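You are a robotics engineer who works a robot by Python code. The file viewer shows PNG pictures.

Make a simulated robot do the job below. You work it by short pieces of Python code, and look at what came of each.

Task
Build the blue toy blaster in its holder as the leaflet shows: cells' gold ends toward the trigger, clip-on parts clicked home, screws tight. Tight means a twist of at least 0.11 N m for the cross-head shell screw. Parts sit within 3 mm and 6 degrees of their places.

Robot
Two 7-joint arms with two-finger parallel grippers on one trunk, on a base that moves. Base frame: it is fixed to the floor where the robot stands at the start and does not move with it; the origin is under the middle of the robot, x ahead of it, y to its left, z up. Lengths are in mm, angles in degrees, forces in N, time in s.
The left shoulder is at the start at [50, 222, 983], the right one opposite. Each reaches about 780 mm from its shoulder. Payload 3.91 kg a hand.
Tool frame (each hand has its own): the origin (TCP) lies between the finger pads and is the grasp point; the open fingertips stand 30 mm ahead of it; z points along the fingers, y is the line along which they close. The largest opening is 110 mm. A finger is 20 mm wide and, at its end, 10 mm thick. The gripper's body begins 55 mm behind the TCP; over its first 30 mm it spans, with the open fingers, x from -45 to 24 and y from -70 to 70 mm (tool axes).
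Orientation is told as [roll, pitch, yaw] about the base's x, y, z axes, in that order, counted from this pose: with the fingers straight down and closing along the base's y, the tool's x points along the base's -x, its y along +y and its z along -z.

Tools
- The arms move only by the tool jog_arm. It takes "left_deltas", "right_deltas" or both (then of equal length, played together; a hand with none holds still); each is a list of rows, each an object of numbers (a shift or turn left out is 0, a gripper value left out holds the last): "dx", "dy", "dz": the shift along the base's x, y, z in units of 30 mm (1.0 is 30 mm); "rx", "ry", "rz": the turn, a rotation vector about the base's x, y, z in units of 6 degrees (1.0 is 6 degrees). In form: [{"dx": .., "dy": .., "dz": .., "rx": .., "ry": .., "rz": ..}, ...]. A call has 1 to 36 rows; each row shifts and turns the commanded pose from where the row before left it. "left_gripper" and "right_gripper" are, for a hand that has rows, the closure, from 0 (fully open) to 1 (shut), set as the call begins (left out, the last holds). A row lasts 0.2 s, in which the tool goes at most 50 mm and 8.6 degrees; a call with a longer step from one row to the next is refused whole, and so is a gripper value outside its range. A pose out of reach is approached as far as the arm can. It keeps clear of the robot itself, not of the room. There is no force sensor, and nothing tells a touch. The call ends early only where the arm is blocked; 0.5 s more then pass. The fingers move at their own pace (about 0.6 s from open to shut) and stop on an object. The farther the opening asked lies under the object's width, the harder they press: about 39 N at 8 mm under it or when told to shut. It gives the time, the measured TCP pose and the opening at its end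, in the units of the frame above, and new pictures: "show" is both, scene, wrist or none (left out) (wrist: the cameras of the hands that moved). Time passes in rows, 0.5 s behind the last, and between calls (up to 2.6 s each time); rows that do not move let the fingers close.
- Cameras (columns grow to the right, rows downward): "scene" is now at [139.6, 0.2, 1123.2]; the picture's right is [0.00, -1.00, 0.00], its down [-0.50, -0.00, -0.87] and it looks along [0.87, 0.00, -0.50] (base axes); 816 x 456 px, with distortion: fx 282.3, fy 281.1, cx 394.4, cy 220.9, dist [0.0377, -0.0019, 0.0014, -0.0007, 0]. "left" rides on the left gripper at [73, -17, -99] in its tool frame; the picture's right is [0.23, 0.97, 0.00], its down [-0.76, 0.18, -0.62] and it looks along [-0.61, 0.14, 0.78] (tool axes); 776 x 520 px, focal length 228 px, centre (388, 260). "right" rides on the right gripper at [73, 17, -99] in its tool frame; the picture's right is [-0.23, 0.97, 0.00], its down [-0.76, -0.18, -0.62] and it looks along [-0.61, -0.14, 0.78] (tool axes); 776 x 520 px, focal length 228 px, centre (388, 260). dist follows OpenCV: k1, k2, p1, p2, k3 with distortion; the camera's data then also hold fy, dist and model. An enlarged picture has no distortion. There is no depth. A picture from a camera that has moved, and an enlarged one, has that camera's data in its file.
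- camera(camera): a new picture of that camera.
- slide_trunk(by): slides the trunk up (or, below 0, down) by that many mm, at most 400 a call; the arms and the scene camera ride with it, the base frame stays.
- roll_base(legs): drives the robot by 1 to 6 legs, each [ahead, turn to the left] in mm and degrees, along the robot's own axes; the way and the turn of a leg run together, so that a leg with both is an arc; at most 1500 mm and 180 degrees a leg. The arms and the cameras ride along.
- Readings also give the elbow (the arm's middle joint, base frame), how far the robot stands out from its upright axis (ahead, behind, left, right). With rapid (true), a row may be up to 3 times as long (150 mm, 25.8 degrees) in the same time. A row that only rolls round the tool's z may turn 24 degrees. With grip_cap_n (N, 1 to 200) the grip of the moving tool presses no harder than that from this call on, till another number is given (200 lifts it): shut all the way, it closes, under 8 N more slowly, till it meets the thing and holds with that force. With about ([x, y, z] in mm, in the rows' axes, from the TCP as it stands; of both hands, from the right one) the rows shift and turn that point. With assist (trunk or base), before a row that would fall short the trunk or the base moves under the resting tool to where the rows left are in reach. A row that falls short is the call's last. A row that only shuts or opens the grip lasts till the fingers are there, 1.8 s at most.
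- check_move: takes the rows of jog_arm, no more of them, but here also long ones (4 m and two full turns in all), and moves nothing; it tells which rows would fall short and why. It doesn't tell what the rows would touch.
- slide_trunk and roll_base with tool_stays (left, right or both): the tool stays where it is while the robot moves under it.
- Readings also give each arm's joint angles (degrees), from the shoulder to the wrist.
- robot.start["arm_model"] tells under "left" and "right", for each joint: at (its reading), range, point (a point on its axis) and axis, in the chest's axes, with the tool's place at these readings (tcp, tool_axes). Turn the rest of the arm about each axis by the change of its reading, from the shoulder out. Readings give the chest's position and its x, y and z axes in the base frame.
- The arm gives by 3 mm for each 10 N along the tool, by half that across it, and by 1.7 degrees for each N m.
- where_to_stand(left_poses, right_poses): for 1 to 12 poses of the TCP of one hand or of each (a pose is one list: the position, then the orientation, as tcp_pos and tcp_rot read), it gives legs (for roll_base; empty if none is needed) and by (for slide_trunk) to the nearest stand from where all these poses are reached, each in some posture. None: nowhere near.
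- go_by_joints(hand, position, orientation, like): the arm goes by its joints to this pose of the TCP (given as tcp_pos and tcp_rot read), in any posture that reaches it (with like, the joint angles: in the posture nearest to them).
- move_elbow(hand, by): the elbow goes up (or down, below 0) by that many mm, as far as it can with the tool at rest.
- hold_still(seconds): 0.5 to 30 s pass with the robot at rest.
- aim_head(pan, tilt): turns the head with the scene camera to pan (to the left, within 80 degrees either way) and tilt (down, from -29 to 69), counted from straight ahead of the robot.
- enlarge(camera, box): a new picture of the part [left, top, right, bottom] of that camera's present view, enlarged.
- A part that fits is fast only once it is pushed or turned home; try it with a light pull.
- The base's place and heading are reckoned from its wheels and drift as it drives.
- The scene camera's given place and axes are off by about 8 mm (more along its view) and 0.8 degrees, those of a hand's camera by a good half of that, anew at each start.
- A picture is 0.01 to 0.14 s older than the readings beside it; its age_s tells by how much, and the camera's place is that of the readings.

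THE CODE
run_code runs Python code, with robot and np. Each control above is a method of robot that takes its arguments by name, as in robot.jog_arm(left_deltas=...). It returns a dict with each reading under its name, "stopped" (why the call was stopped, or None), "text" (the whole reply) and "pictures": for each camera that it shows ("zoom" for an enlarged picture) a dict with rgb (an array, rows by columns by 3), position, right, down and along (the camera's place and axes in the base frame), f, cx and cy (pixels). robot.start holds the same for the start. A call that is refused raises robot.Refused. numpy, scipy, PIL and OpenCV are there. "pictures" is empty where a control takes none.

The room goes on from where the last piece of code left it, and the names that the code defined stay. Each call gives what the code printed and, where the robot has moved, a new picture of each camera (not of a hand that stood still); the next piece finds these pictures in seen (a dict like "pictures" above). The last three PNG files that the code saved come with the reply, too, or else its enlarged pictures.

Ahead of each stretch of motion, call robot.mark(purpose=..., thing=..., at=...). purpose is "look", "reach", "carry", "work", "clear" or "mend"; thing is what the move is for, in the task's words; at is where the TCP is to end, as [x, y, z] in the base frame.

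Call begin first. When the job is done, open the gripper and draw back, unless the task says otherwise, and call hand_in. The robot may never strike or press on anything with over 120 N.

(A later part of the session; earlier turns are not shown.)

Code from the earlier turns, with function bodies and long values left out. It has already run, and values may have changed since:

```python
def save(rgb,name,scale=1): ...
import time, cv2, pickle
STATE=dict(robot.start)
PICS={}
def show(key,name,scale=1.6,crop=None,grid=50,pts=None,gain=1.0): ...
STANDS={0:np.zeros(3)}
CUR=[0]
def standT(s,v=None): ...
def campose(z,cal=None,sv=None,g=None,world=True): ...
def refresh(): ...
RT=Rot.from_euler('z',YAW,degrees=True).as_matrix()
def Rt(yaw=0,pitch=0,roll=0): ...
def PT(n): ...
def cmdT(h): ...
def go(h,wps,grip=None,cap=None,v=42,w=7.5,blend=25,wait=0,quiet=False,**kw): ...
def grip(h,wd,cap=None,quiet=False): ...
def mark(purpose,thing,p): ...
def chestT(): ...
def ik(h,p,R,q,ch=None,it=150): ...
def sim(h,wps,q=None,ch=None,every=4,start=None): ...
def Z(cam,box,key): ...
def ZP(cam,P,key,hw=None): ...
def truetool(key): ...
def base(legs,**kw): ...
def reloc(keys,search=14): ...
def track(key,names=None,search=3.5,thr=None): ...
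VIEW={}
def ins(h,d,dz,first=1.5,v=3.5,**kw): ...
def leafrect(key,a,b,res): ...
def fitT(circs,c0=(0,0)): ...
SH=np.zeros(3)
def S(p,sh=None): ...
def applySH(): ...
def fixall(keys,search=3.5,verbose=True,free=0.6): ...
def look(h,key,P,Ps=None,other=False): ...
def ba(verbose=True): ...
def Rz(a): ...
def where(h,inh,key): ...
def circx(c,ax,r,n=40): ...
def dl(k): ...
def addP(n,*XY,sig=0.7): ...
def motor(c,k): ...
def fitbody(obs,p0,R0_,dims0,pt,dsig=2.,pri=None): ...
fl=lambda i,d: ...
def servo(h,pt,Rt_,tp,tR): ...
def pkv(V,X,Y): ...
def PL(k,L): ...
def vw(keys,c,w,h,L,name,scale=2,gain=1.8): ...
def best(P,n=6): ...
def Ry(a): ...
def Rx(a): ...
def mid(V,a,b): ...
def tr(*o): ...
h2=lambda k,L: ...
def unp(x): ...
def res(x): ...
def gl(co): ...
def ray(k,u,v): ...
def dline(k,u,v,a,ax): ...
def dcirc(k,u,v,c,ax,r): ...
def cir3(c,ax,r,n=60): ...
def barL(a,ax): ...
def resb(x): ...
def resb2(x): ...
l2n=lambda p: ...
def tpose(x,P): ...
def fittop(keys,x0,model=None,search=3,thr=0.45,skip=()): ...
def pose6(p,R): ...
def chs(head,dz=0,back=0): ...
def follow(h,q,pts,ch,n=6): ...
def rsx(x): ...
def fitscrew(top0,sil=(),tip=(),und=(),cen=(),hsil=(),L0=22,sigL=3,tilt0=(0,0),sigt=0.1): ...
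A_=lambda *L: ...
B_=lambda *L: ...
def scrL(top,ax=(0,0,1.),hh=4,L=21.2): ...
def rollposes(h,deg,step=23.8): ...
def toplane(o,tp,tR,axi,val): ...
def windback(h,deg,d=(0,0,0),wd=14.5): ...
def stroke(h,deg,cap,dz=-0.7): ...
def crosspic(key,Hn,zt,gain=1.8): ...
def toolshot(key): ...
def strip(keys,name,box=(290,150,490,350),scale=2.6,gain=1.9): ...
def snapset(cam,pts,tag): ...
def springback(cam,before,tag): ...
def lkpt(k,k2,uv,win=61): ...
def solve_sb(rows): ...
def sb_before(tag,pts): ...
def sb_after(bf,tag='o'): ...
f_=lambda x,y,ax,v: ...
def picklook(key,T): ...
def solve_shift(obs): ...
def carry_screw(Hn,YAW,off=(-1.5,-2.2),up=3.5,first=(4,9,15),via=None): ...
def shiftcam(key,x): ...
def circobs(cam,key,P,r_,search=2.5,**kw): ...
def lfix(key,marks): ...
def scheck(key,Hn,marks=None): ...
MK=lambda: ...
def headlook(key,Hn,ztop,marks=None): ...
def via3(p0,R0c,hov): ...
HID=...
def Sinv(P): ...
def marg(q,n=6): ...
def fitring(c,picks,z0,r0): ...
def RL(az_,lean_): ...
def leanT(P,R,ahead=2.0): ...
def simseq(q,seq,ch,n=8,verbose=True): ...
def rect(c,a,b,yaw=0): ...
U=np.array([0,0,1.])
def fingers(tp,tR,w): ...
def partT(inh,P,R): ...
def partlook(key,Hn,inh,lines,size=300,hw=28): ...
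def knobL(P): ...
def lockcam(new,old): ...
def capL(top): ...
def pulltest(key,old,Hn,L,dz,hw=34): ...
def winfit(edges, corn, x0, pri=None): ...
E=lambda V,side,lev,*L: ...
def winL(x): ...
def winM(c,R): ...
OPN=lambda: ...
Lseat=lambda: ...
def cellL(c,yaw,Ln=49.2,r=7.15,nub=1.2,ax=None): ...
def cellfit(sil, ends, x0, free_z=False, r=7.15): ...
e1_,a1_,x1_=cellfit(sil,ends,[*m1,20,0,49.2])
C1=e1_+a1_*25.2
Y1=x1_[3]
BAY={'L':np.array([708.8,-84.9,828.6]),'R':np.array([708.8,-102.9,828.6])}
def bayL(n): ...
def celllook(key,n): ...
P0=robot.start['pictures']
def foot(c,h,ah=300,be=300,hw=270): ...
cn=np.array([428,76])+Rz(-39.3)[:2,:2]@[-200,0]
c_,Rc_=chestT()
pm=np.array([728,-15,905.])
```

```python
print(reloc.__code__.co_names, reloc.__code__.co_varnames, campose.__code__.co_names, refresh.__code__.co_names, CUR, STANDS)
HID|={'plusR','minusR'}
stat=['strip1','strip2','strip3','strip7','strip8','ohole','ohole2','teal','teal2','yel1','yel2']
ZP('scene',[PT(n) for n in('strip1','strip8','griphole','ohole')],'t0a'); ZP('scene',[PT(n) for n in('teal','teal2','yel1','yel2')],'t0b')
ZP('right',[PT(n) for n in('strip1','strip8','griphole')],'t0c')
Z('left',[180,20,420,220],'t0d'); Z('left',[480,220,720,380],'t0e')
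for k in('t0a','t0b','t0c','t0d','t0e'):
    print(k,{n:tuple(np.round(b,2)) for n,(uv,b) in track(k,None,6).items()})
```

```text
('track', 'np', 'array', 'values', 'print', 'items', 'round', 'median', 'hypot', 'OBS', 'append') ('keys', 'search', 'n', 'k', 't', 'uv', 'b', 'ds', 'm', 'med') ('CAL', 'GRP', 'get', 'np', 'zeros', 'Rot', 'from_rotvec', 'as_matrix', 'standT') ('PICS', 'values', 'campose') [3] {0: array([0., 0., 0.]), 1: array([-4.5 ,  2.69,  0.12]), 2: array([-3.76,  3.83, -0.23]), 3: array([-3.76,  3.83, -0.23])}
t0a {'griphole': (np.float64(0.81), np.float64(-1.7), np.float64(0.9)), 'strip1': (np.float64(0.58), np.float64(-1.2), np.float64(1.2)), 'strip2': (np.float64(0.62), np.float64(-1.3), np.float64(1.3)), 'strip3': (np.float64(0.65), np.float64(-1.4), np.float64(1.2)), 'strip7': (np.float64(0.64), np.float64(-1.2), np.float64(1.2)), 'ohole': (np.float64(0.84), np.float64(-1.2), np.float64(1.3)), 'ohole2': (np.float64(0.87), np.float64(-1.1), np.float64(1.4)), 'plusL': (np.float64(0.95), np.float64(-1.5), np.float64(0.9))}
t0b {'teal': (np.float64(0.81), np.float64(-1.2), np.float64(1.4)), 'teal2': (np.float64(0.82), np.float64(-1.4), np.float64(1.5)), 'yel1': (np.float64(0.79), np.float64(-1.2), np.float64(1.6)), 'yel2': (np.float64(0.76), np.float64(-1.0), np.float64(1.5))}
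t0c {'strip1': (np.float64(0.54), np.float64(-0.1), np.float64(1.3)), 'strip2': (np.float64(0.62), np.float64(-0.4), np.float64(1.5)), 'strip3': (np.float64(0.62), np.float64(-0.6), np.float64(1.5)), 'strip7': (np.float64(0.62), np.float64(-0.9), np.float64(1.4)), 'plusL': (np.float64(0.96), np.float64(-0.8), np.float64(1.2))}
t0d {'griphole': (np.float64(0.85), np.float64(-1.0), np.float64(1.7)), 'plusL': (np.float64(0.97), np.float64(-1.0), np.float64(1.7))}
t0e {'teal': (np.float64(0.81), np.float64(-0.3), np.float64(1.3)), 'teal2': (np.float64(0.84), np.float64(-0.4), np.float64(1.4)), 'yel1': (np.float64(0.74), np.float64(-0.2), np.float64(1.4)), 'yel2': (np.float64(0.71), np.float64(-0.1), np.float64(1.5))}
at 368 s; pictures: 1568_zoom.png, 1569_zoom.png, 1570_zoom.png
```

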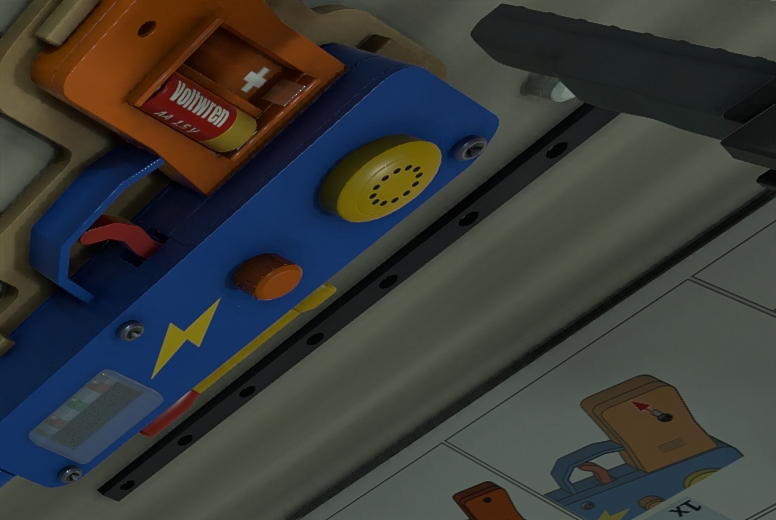

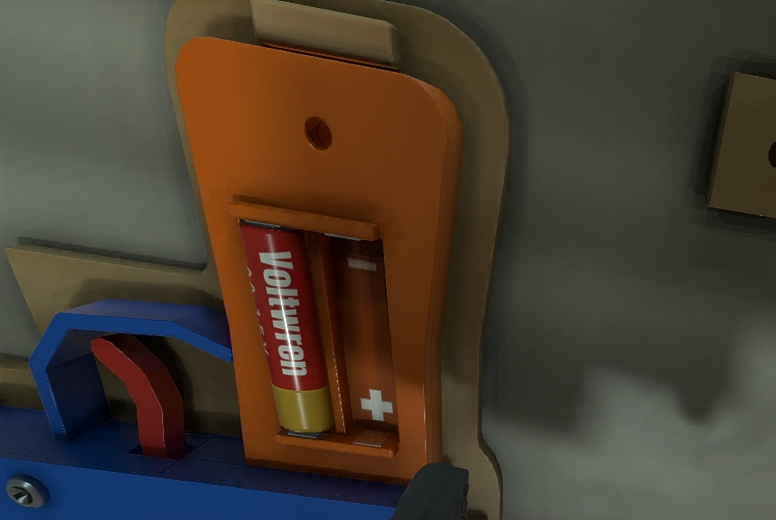

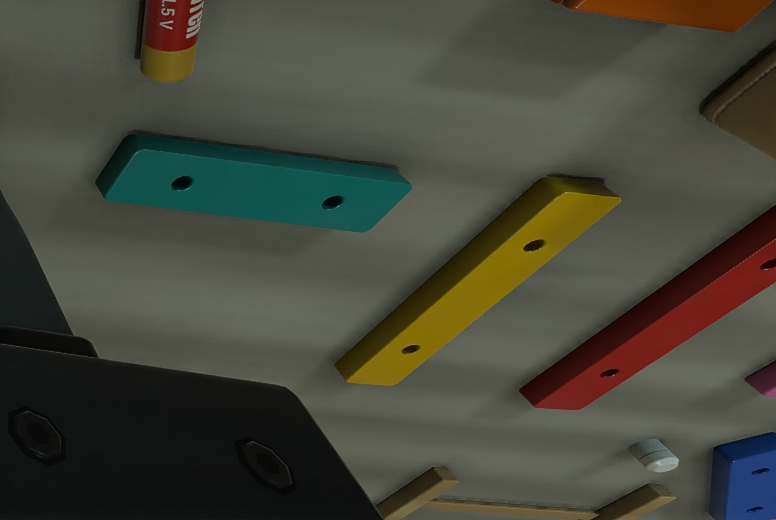

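```python
print(standT(3))
STANDS[3]=STANDS[3]+np.r_[(RT@np.array([0.8,-1.4,0]))[:2],0]
for z_ in PICS.values():
    if z_['grp'][1]>367: z_['R'],z_['p']=campose(z_)
print({n:tuple(np.round(b,1)) for n,(uv,b) in track('t0a',None,4).items()})
fixall(['t0a','t0b','t0c','t0d','t0e'])
CV=np.array([690,272,808.]); bxs=[CV+[i*62,j*42,z_] for i in(1,-1) for j in(1,-1) for z_ in(-8,8)]
ZP('scene',bxs,'cvs'); ZP('left',bxs,'cvl')
G0=np.array([695,-92,828.3]); bxs=[G0+[i*62,j*42,z_] for i in(1,-1) for j in(1,-1) for z_ in(-15,8)]
ZP('scene',bxs,'grs'); ZP('left',bxs,'grl'); ZP('right',bxs,'gro')
print(best(CV,10))
show('cvs','a.png',scale=2,grid=0,gain=1.7) if False else None
for k,n in(('cvs','a.png'),('cvl','b.png'),('grl','c.png')): save(np.clip(np.asarray(PICS[k]['rgb'])*1.7,0,255).astype(np.uint8),n,scale=2)
```

```text
(array([[ 1.,  0.,  0.],
       [-0.,  1., -0.],
       [-0.,  0.,  1.]]), array([-4.23,  5.11,  0.  ]))
{'griphole': (np.float64(0.7), np.float64(-0.9), np.float64(-0.5)), 'strip1': (np.float64(0.6), np.float64(-0.4), np.float64(-0.2)), 'strip2': (np.float64(0.6), np.float64(-0.5), np.float64(-0.1)), 'strip3': (np.float64(0.6), np.float64(-0.6), np.float64(-0.2)), 'strip7': (np.float64(0.6), np.float64(-0.4), np.float64(-0.2)), 'ohole': (np.float64(0.8), np.float64(-0.4), np.float64(-0.1)), 'ohole2': (np.float64(0.8), np.float64(-0.3), np.float64(0.0)), 'plusL': (np.float64(1.0), np.float64(-0.7), np.float64(-0.5))}
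shell [ 0.23  0.51 -0.39]
  t0a {'griphole': 0.07, 'strip1': 0.08, 'strip2': 0.12, 'strip3': 0.15, 'strip7': 0.05, 'ohole': 0.02, 'ohole2': 0.11, 'plusL': 0.17}
  t0b {'teal': 0.0, 'teal2': 0.12, 'yel1': 0.05, 'yel2': 0.14}
  t0c {'strip1': 0.18, 'strip2': 0.04, 'strip3': 0.11, 'strip7': 0.13, 'plusL': 0.08}
  t0d {'griphole': 0.06, 'plusL': 0.07}
  t0e {'teal': 0.15, 'teal2': 0.1, 'yel1': 0.06, 'yel2': 0.16}
[(np.float64(2.22), 'cvs', 'scene'), (np.float64(1.76), 'cvl', 'left'), (np.float64(1.56), 'sB', 'scene'), (np.float64(1.56), 'sA', 'scene'), (np.float64(1.31), 'l1b', 'left'), (np.float64(1.05), 'lf0', 'left'), (np.float64(0.65), '_fullleft', 'left'), (np.float64(0.58), 'rl', 'right'), (np.float64(0.58), '_fullscene', 'scene'), (np.float64(0.56), 'sl', 'scene')]
at 368 s; pictures: a.png, b.png, c.png
```

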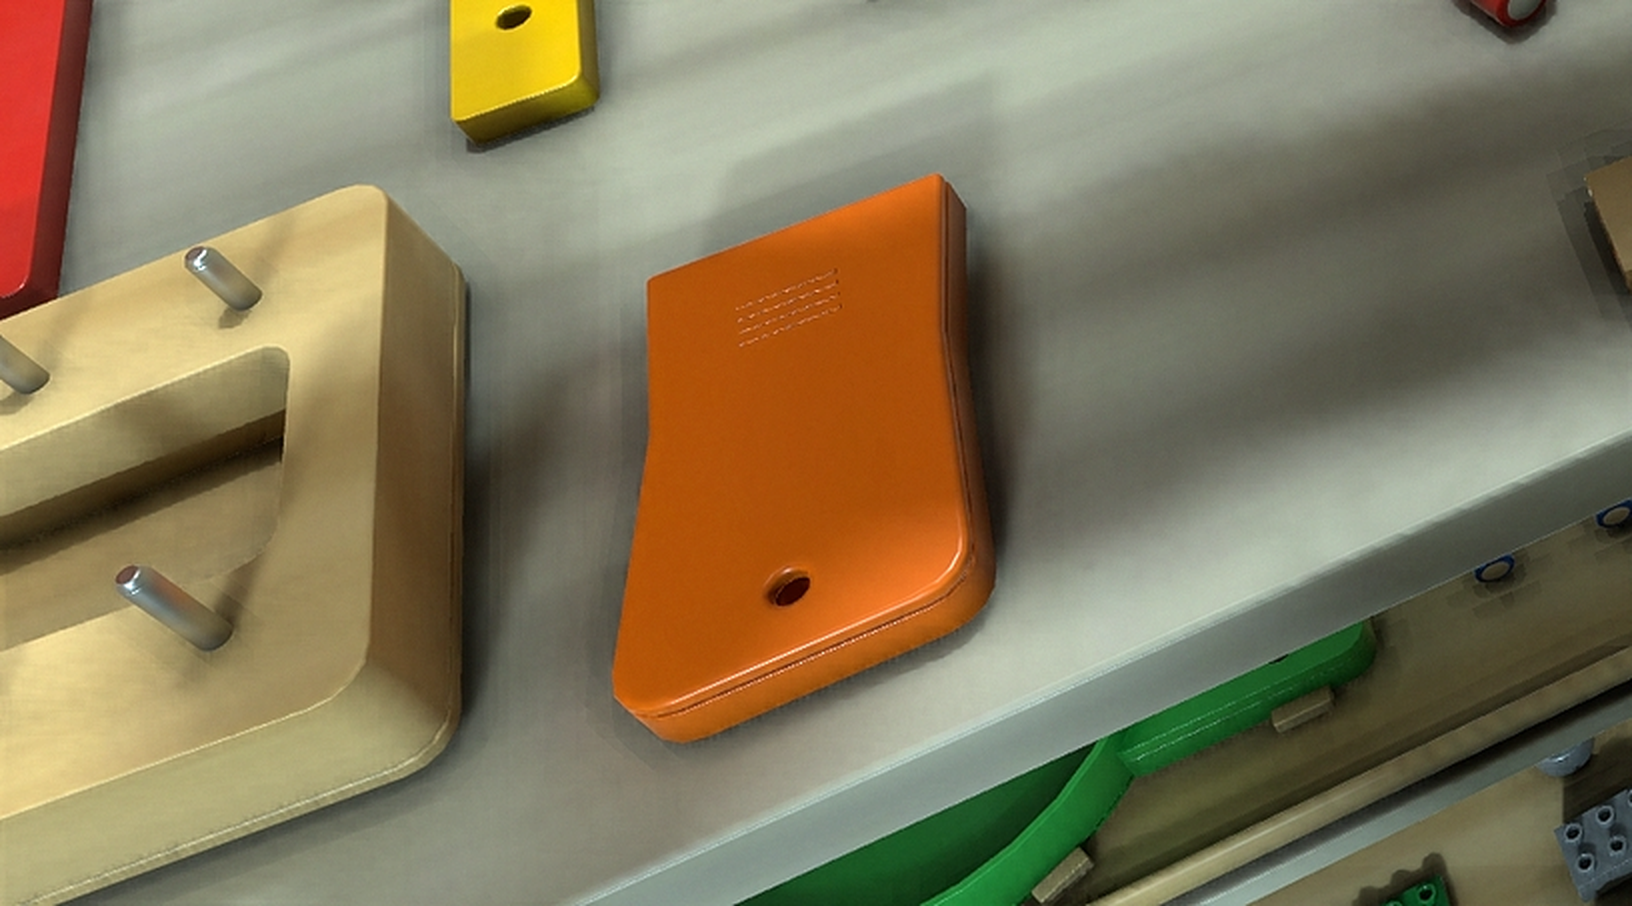

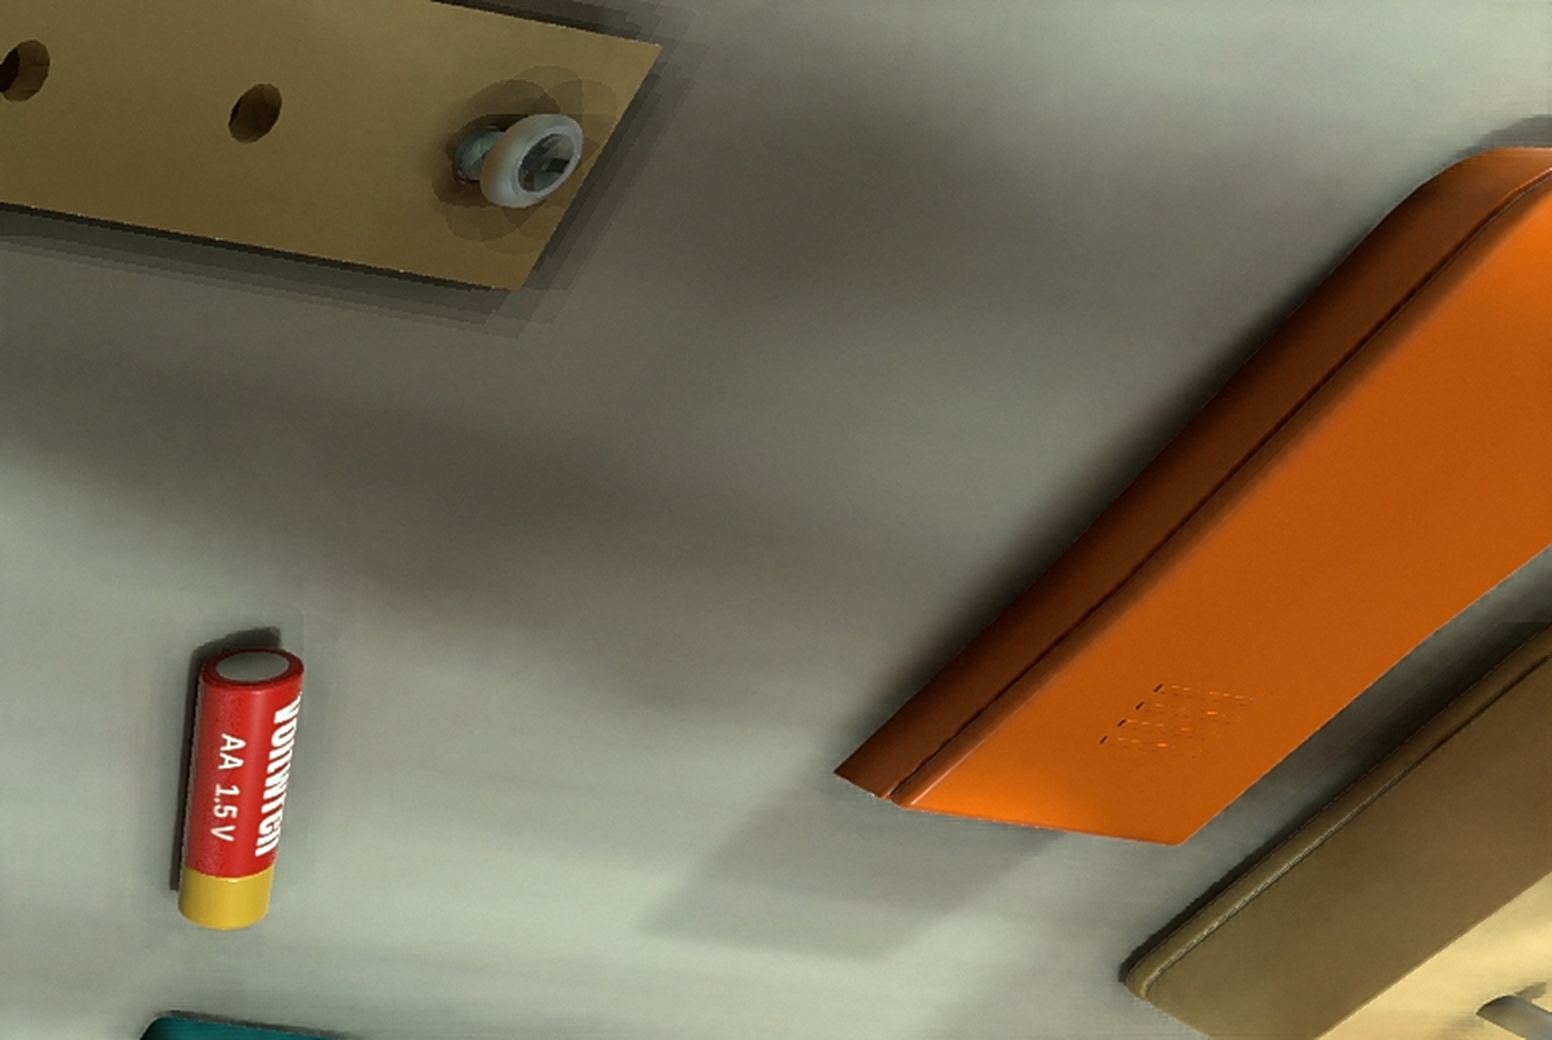

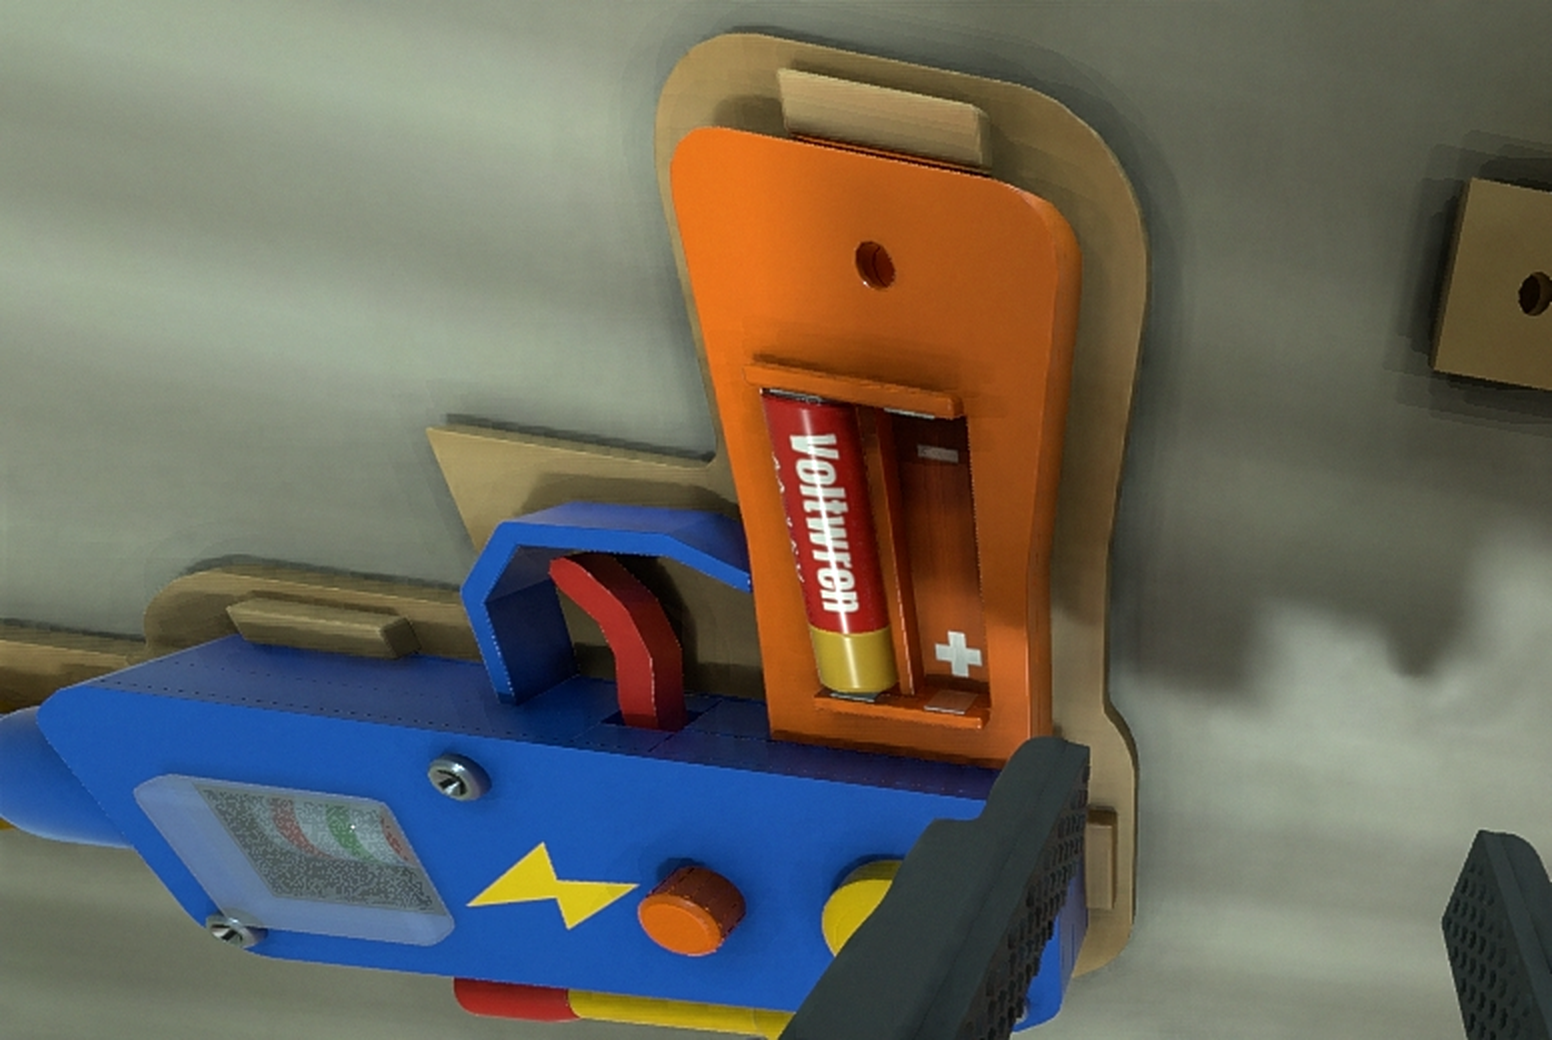

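```python
C1b=e1_+a1_*24.4; C1b[2]=807.5; R1=Rt(Y1+90); cellin1=np.array([0,0,32.8])
g1=partT(cellin1,C1b,R1); off=np.array([2.0,1.0,-0.7])
p0,R0c=cmdT('left')
wps=[(g1+[-3,-25,50],Rt(90)),(g1+13*U-off,R1)]
sim('left',wps,every=4)
go('left',wps,wait=1,w=8.2,blend=15)
bxs=[C1b+[i*42,j*28,z_] for i in(1,-1) for j in(1,-1) for z_ in(-7,20)]
tp,tR=look('left','u1',bxs,other=False)
ZP('scene',[PT(n) for n in('teal','teal2','yel1','ohole')],'u1t'); fixall(['u1w','u1sw','u1t']); tp,tR=truetool('u1'); print(tp-g1,tp-cmdT('left')[0])
L=cellL(C1b+0.6*a1_,Y1,Ln=48.8)+fingers(tp,tR,62)
vw(['u1'],C1b,760,420,L,'k2.png',scale=2); VB=dict(VIEW)
vw(['u1s'],C1b+10*U,400,300,L,'k.png',scale=3); VA=dict(VIEW)
```

```text
0 [731. -11. 905.] [ 90.  31. -83.  88. -90.  97. -84.] e0.0 elb [ 746.  276. 1061.]
4 [734.  27. 900.] [ 89.  39. -83.  96. -90.  96. -54.] e0.0 elb [ 751.  314. 1058.]
8 [738.  65. 895.] [ 89.  46. -83. 103. -90.  96. -24.] e0.0 elb [ 752.  352. 1055.]
12 [741. 103. 890.] [ 88.  53. -83. 109. -90.  95.   4.] e0.0 elb [ 748.  390. 1053.]
16 [742. 129. 854.] [ 84.  59. -85. 113. -93.  91.  28.] e0.0 elb [ 742.  417. 1041.]
left t 371.3 tcp [740.9 129.9 853.4] ypr [113.8   0.1   0. ] err [-1.4  1.1 -0.6] [ 0.  -0.1 -0. ] w 62.1 
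   q [83.6, 58.3, -85.1, 113.0, -93.4, 90.8, 27.7] elb [ 739.  415. 1036.] chest z 1057.5
shell [ 0.24  0.39 -0.34]
  u1w {'ohole': 0.12, 'teal': 0.12, 'teal2': 0.14}
  u1sw {'griphole': 0.05, 'strip1': 0.08, 'strip2': 0.1, 'strip3': 0.15, 'strip7': 0.06, 'strip8': 0.05, 'ohole': 0.06, 'plusL': 0.08}
true tool [742.83 130.2  853.14] [113.63   0.15  -0.04]
shell [ 0.28  0.28 -0.4 ]
  u1w {'ohole': 0.13, 'teal': 0.13, 'teal2': 0.18}
  u1sw {'griphole': 0.03, 'strip1': 0.02, 'strip2': 0.1, 'strip3': 0.09, 'strip7': 0.05, 'strip8': 0.07, 'ohole': 0.01, 'plusL': 0.06}
  u1t {'ohole': 0.11, 'teal': 0.11, 'teal2': 0.23, 'yel1': 0.05, 'yel2': 0.08}
[-1.44  0.4  12.87] [ 0.56  1.4  -0.83]
at 371 s; pictures: scene, left, k2.png, k.png
```

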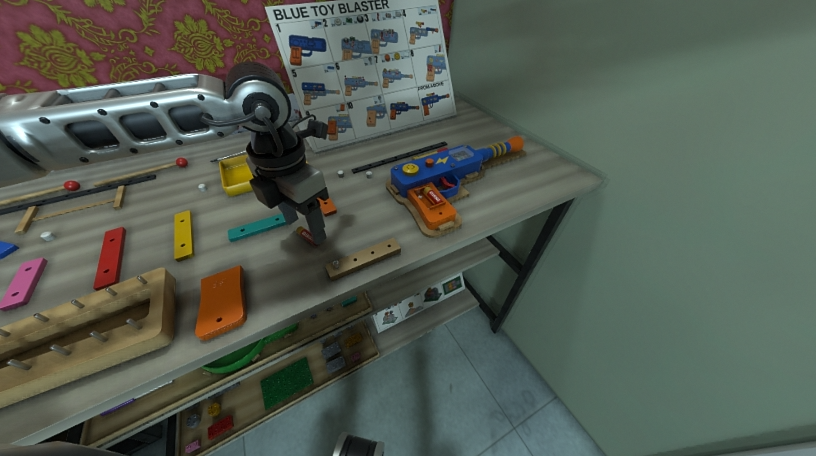

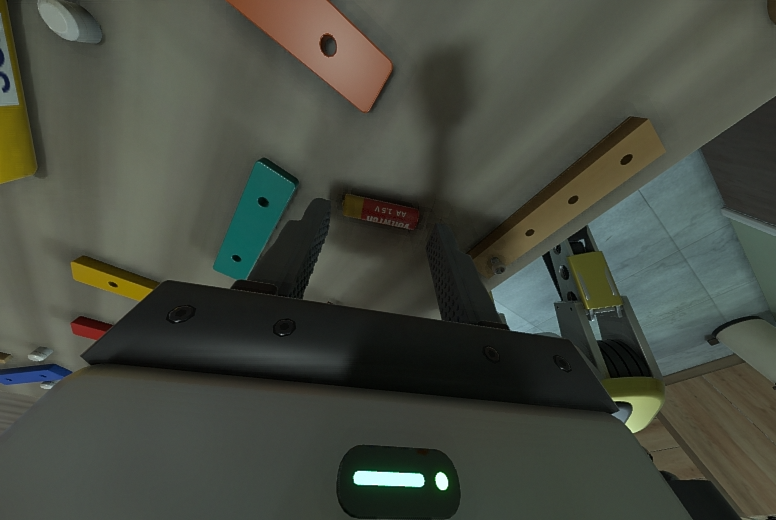

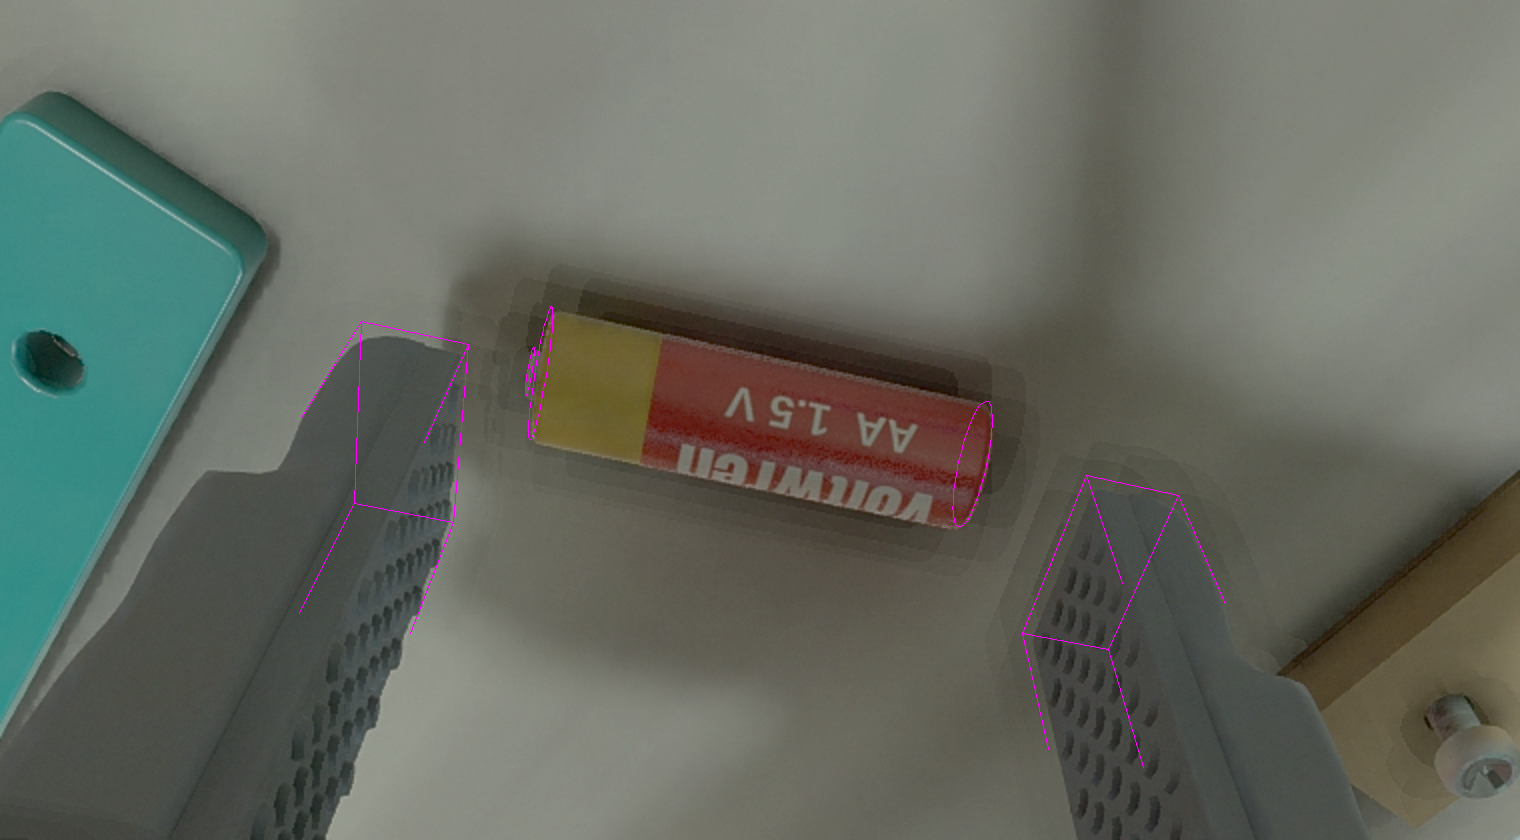

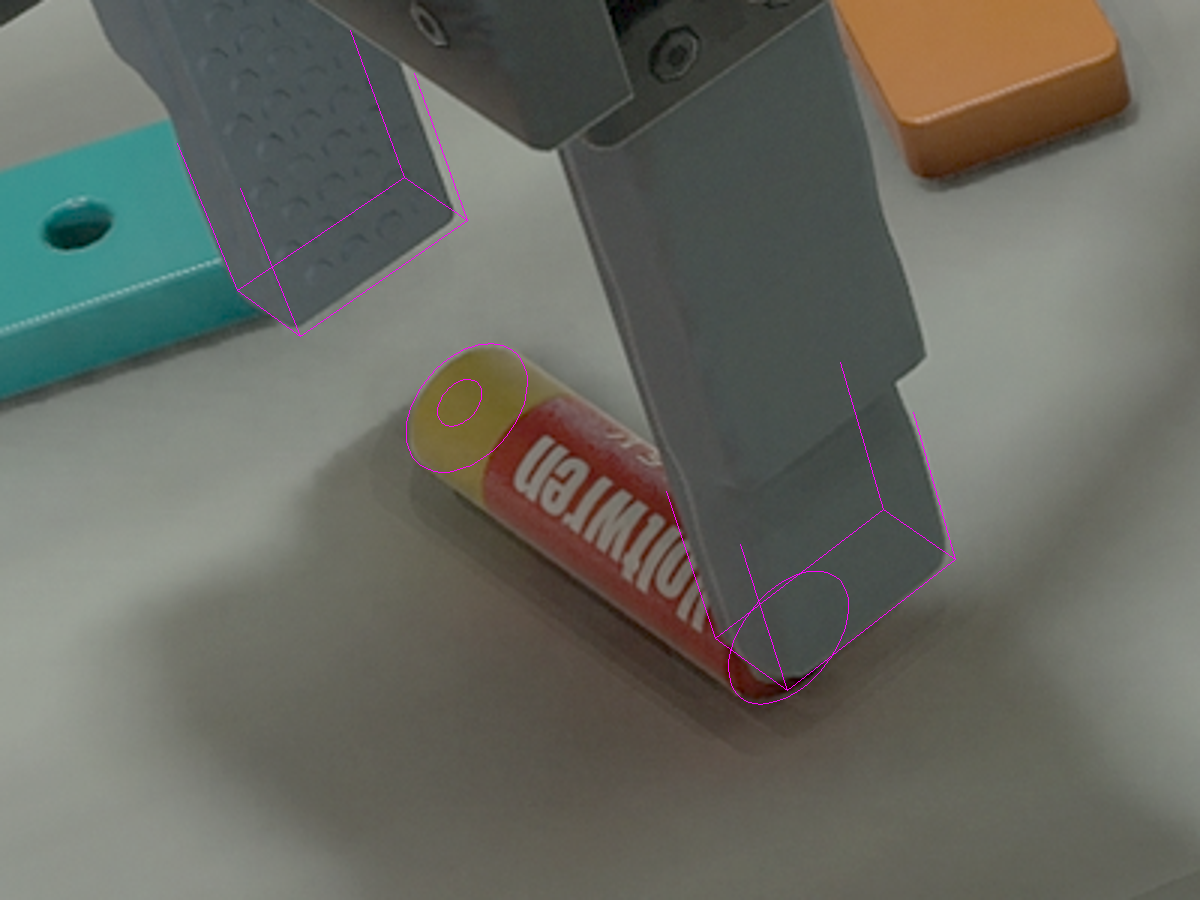

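```python
pg=cmdT('left')[0]+(g1-tp)+[-0.3,0,-0.3]
go('left',[(pg+6*U,R1),(pg,R1)],v=10,blend=3,wait=1,quiet=True)
grip('left',0,cap=18)
ZP('left',bxs,'u2'); tp,tR=truetool('u2')
L=cellL(tp+tR@(cellin1-[0,0.6,0]),0,ax=-tR[:,1],Ln=48.8)
vw(['u2'],C1b,760,420,L,'k2.png',scale=2); VB=dict(VIEW)
```

```text
left t 373.5 tcp [743.4 128.8 840.4] ypr [113.6   0.1   0. ] err [-0.   0.4 -0.4] [ 0.  -0.1 -0.2] w 48.2 
   q [82.1, 58.2, -85.8, 112.4, -94.9, 89.3, 27.0] elb [ 740.  420. 1033.] chest z 1057.4
at 374 s; pictures: scene, left, k2.png
```

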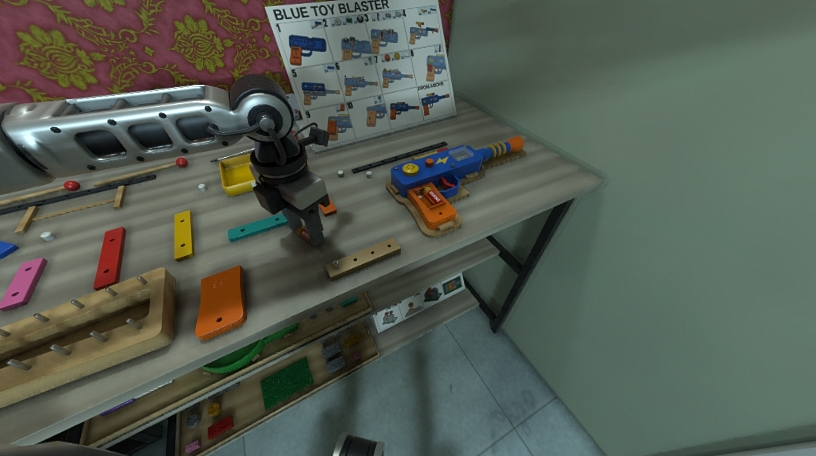

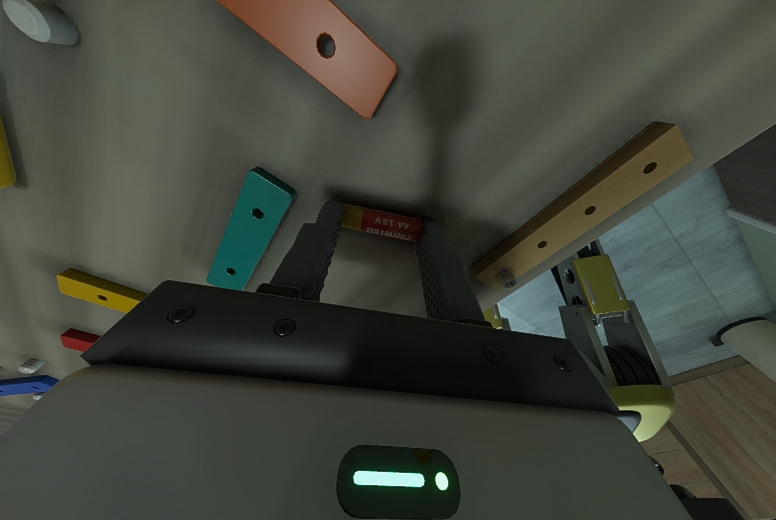

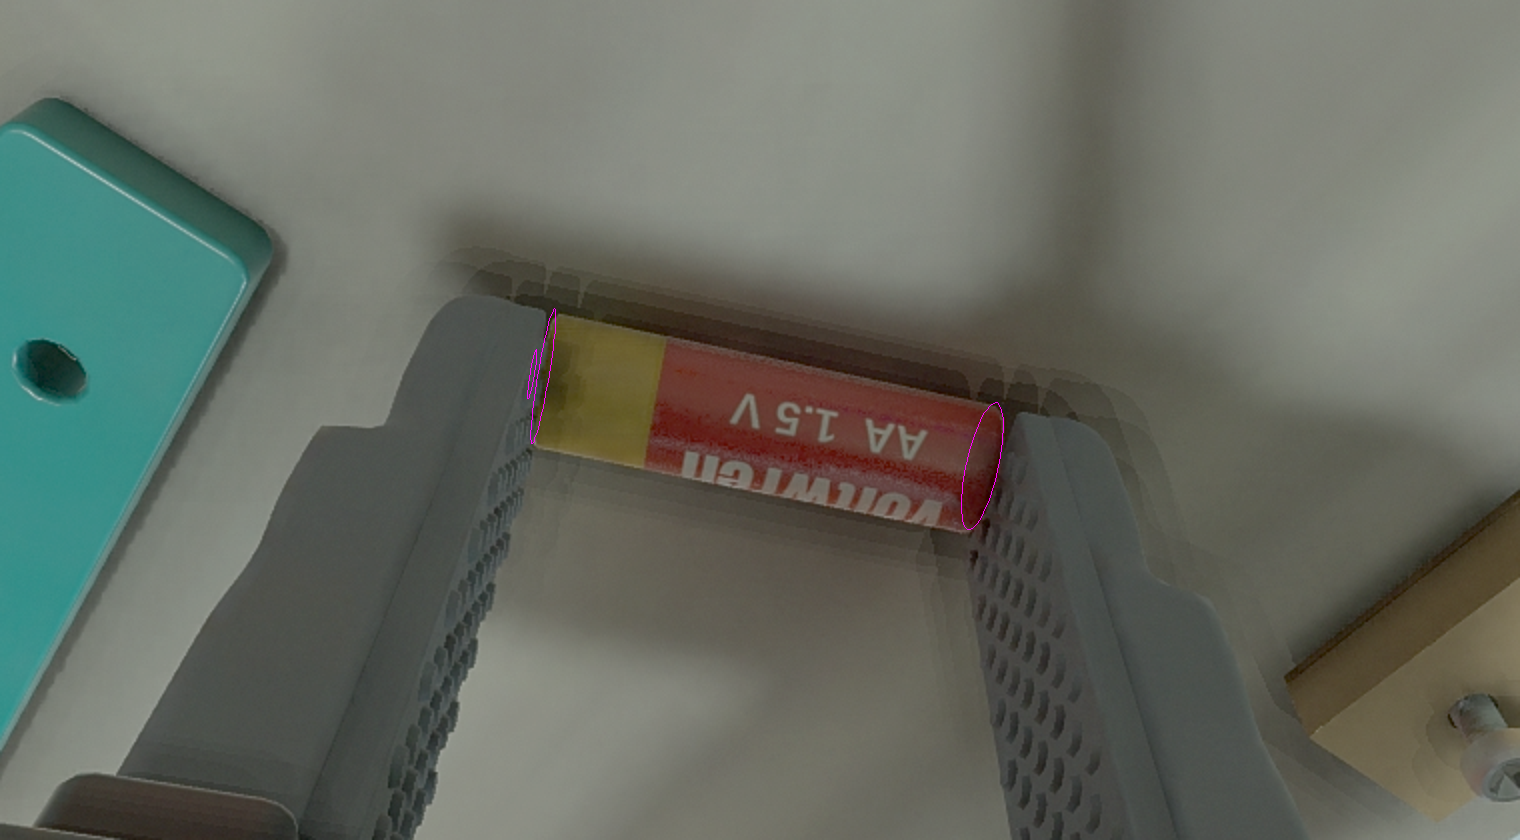

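```python
cellin=np.array([-0.1,-0.6,32.7]); p0,R0c=cmdT('left'); Rb=Rt(90+SH[2]+0.2)
hov=partT(cellin,S(BAY['L'])+[-0.3,0,16],Rb)-[1.4,1.2,-0.6]
wps=[(p0+[0,-2,20],R0c),(p0+[-10,-40,55],Rt(108)),(hov+[0,30,22],Rb),(hov,Rb)]
mark('carry','AA cell',hov-11*U)
go('left',wps,wait=1,blend=18)
tp,tR,c=celllook('u3','L')
L=cellL(c,0,ax=-tR[:,1],Ln=48.8)+bayL('L')
vw(['u3'],c-5*U,760,420,L,'k2.png',scale=2); VB=dict(VIEW)
vw(['u3s','u3o'],c-5*U,420,420,L,'k.png',scale=2.2); VA=dict(VIEW)
```

```text
left t 375.6 tcp [706.5 -85.5 876.5] ypr [90.1  0.1  0.1] err [-0.7  0.  -1.4] [ 0.1 -0.1  0.3] w 48.2 
   q [88.3, 15.7, -85.7, 72.7, -92.8, 93.3, 6.2] elb [ 716.  201. 1053.] chest z 1058.9
shell [ 0.26  0.4  -0.32]
  u3w {'griphole': 0.04}
  u3sw {'griphole': 0.13, 'strip7': 0.07, 'strip8': 0.05, 'ohole': 0.01, 'plusL': 0.18}
  u3ow {'griphole': 0.01, 'strip2': 0.15, 'strip3': 0.15}
true tool [708.32 -84.77 876.54] [89.94  0.1   0.09]
cell - bay [-0.45 -0.46 15.25] yaw 180.2566936994273 true-cmd [ 1.09  0.73 -1.36]
at 376 s; pictures: scene, left, k2.png, k.png
```

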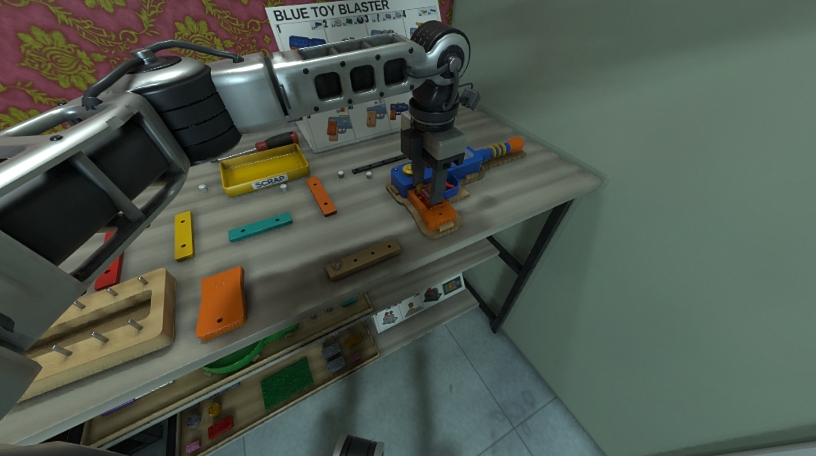

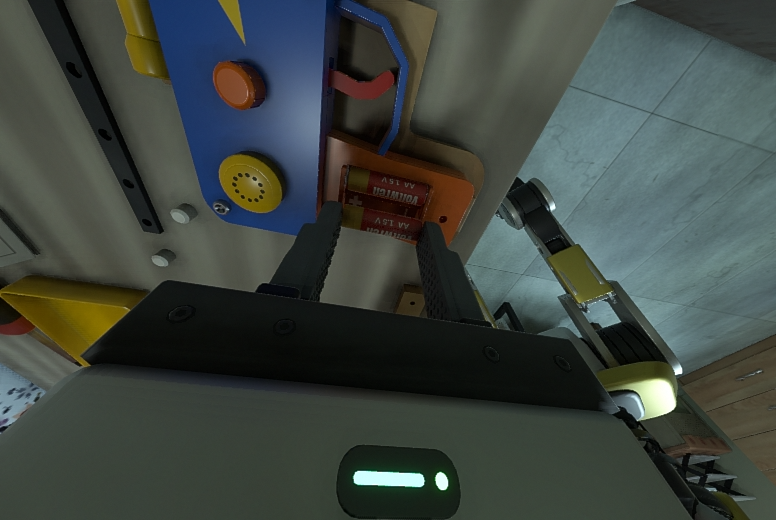

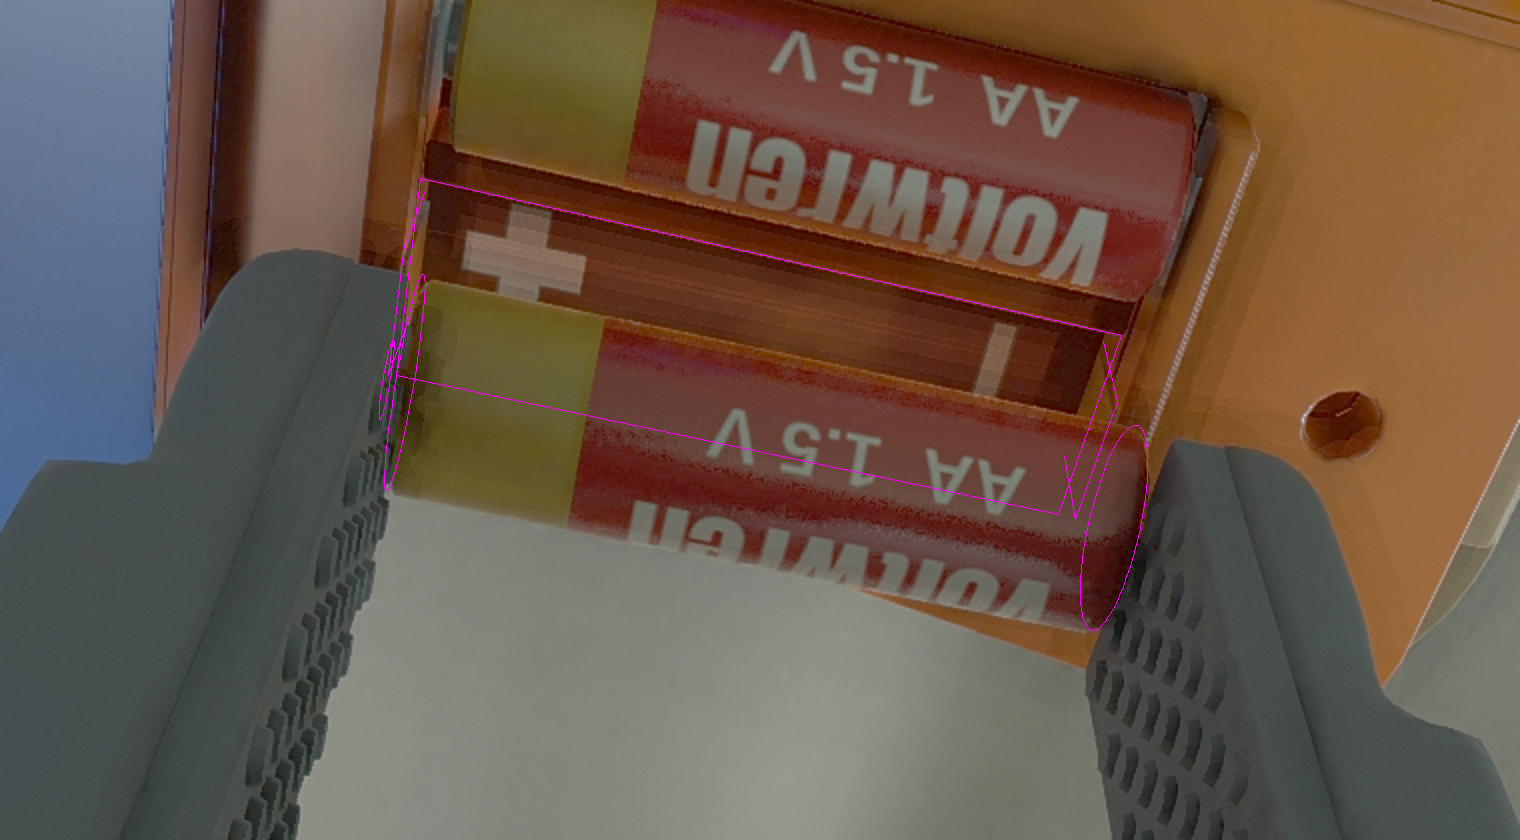

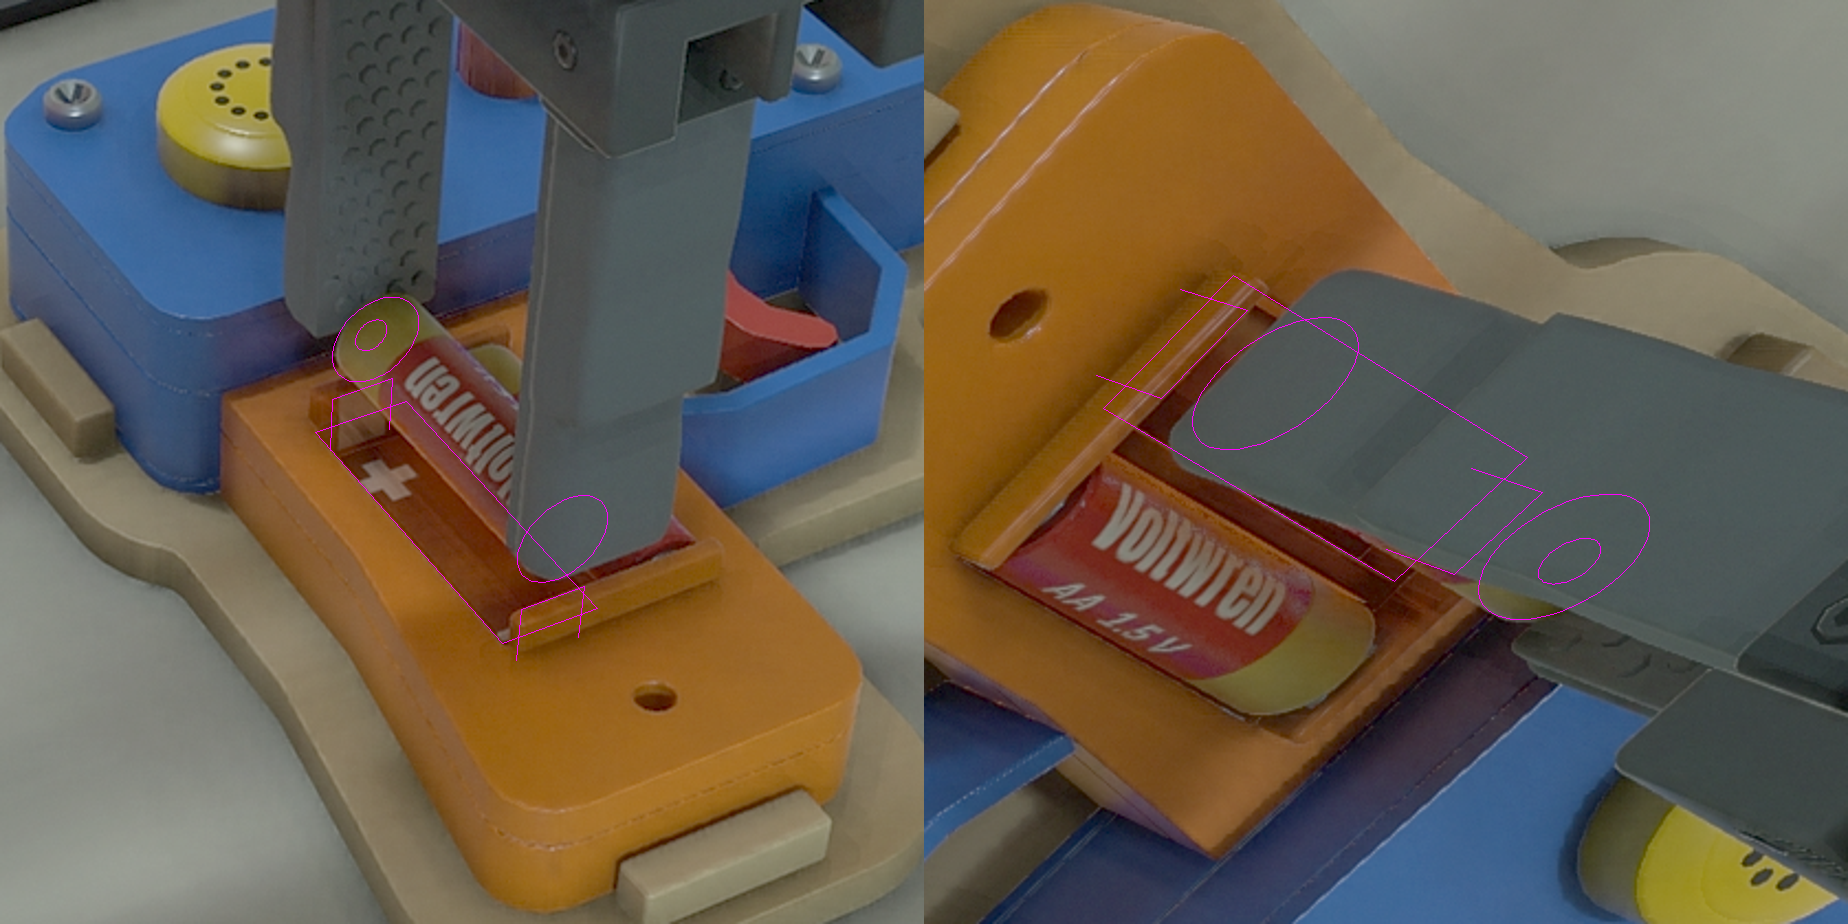

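```python
ins('left',(0.1,0.4),-11.0,first=1.5)
tp,tR,c=celllook('u4','L')
L=cellL(c,0,ax=-tR[:,1],Ln=48.8)+bayL('L')
vw(['u4'],c,760,420,L,'k2.png',scale=2); VB=dict(VIEW)
vw(['u4s','u4o'],c,420,420,L,'k.png',scale=2.2); VA=dict(VIEW)
```

```text
left t 377.3 tcp [707.9 -85.1 867. ] ypr [90.1  0.1  0.1] err [0.6 0.  0.1] [ 0.1 -0.1  0.3] w 48.2 
   q [87.3, 15.9, -86.2, 72.9, -93.4, 92.3, 6.2] elb [ 719.  204. 1047.] chest z 1058.9
shell [ 0.06  0.47 -0.27]
  u4w {'griphole': 0.03}
  u4sw {'griphole': 0.02, 'strip7': 0.05, 'strip8': 0.03, 'ohole': 0.05}
  u4ow {'griphole': 0.01, 'strip2': 0.06, 'strip3': 0.04}
true tool [708.39 -83.85 866.05] [89.94  0.18  0.12]
cell - bay [-0.08  0.45  4.75] yaw 180.21376769703292 true-cmd [ 1.06  1.25 -0.85]
at 377 s; pictures: scene, left, k2.png, k.png
```

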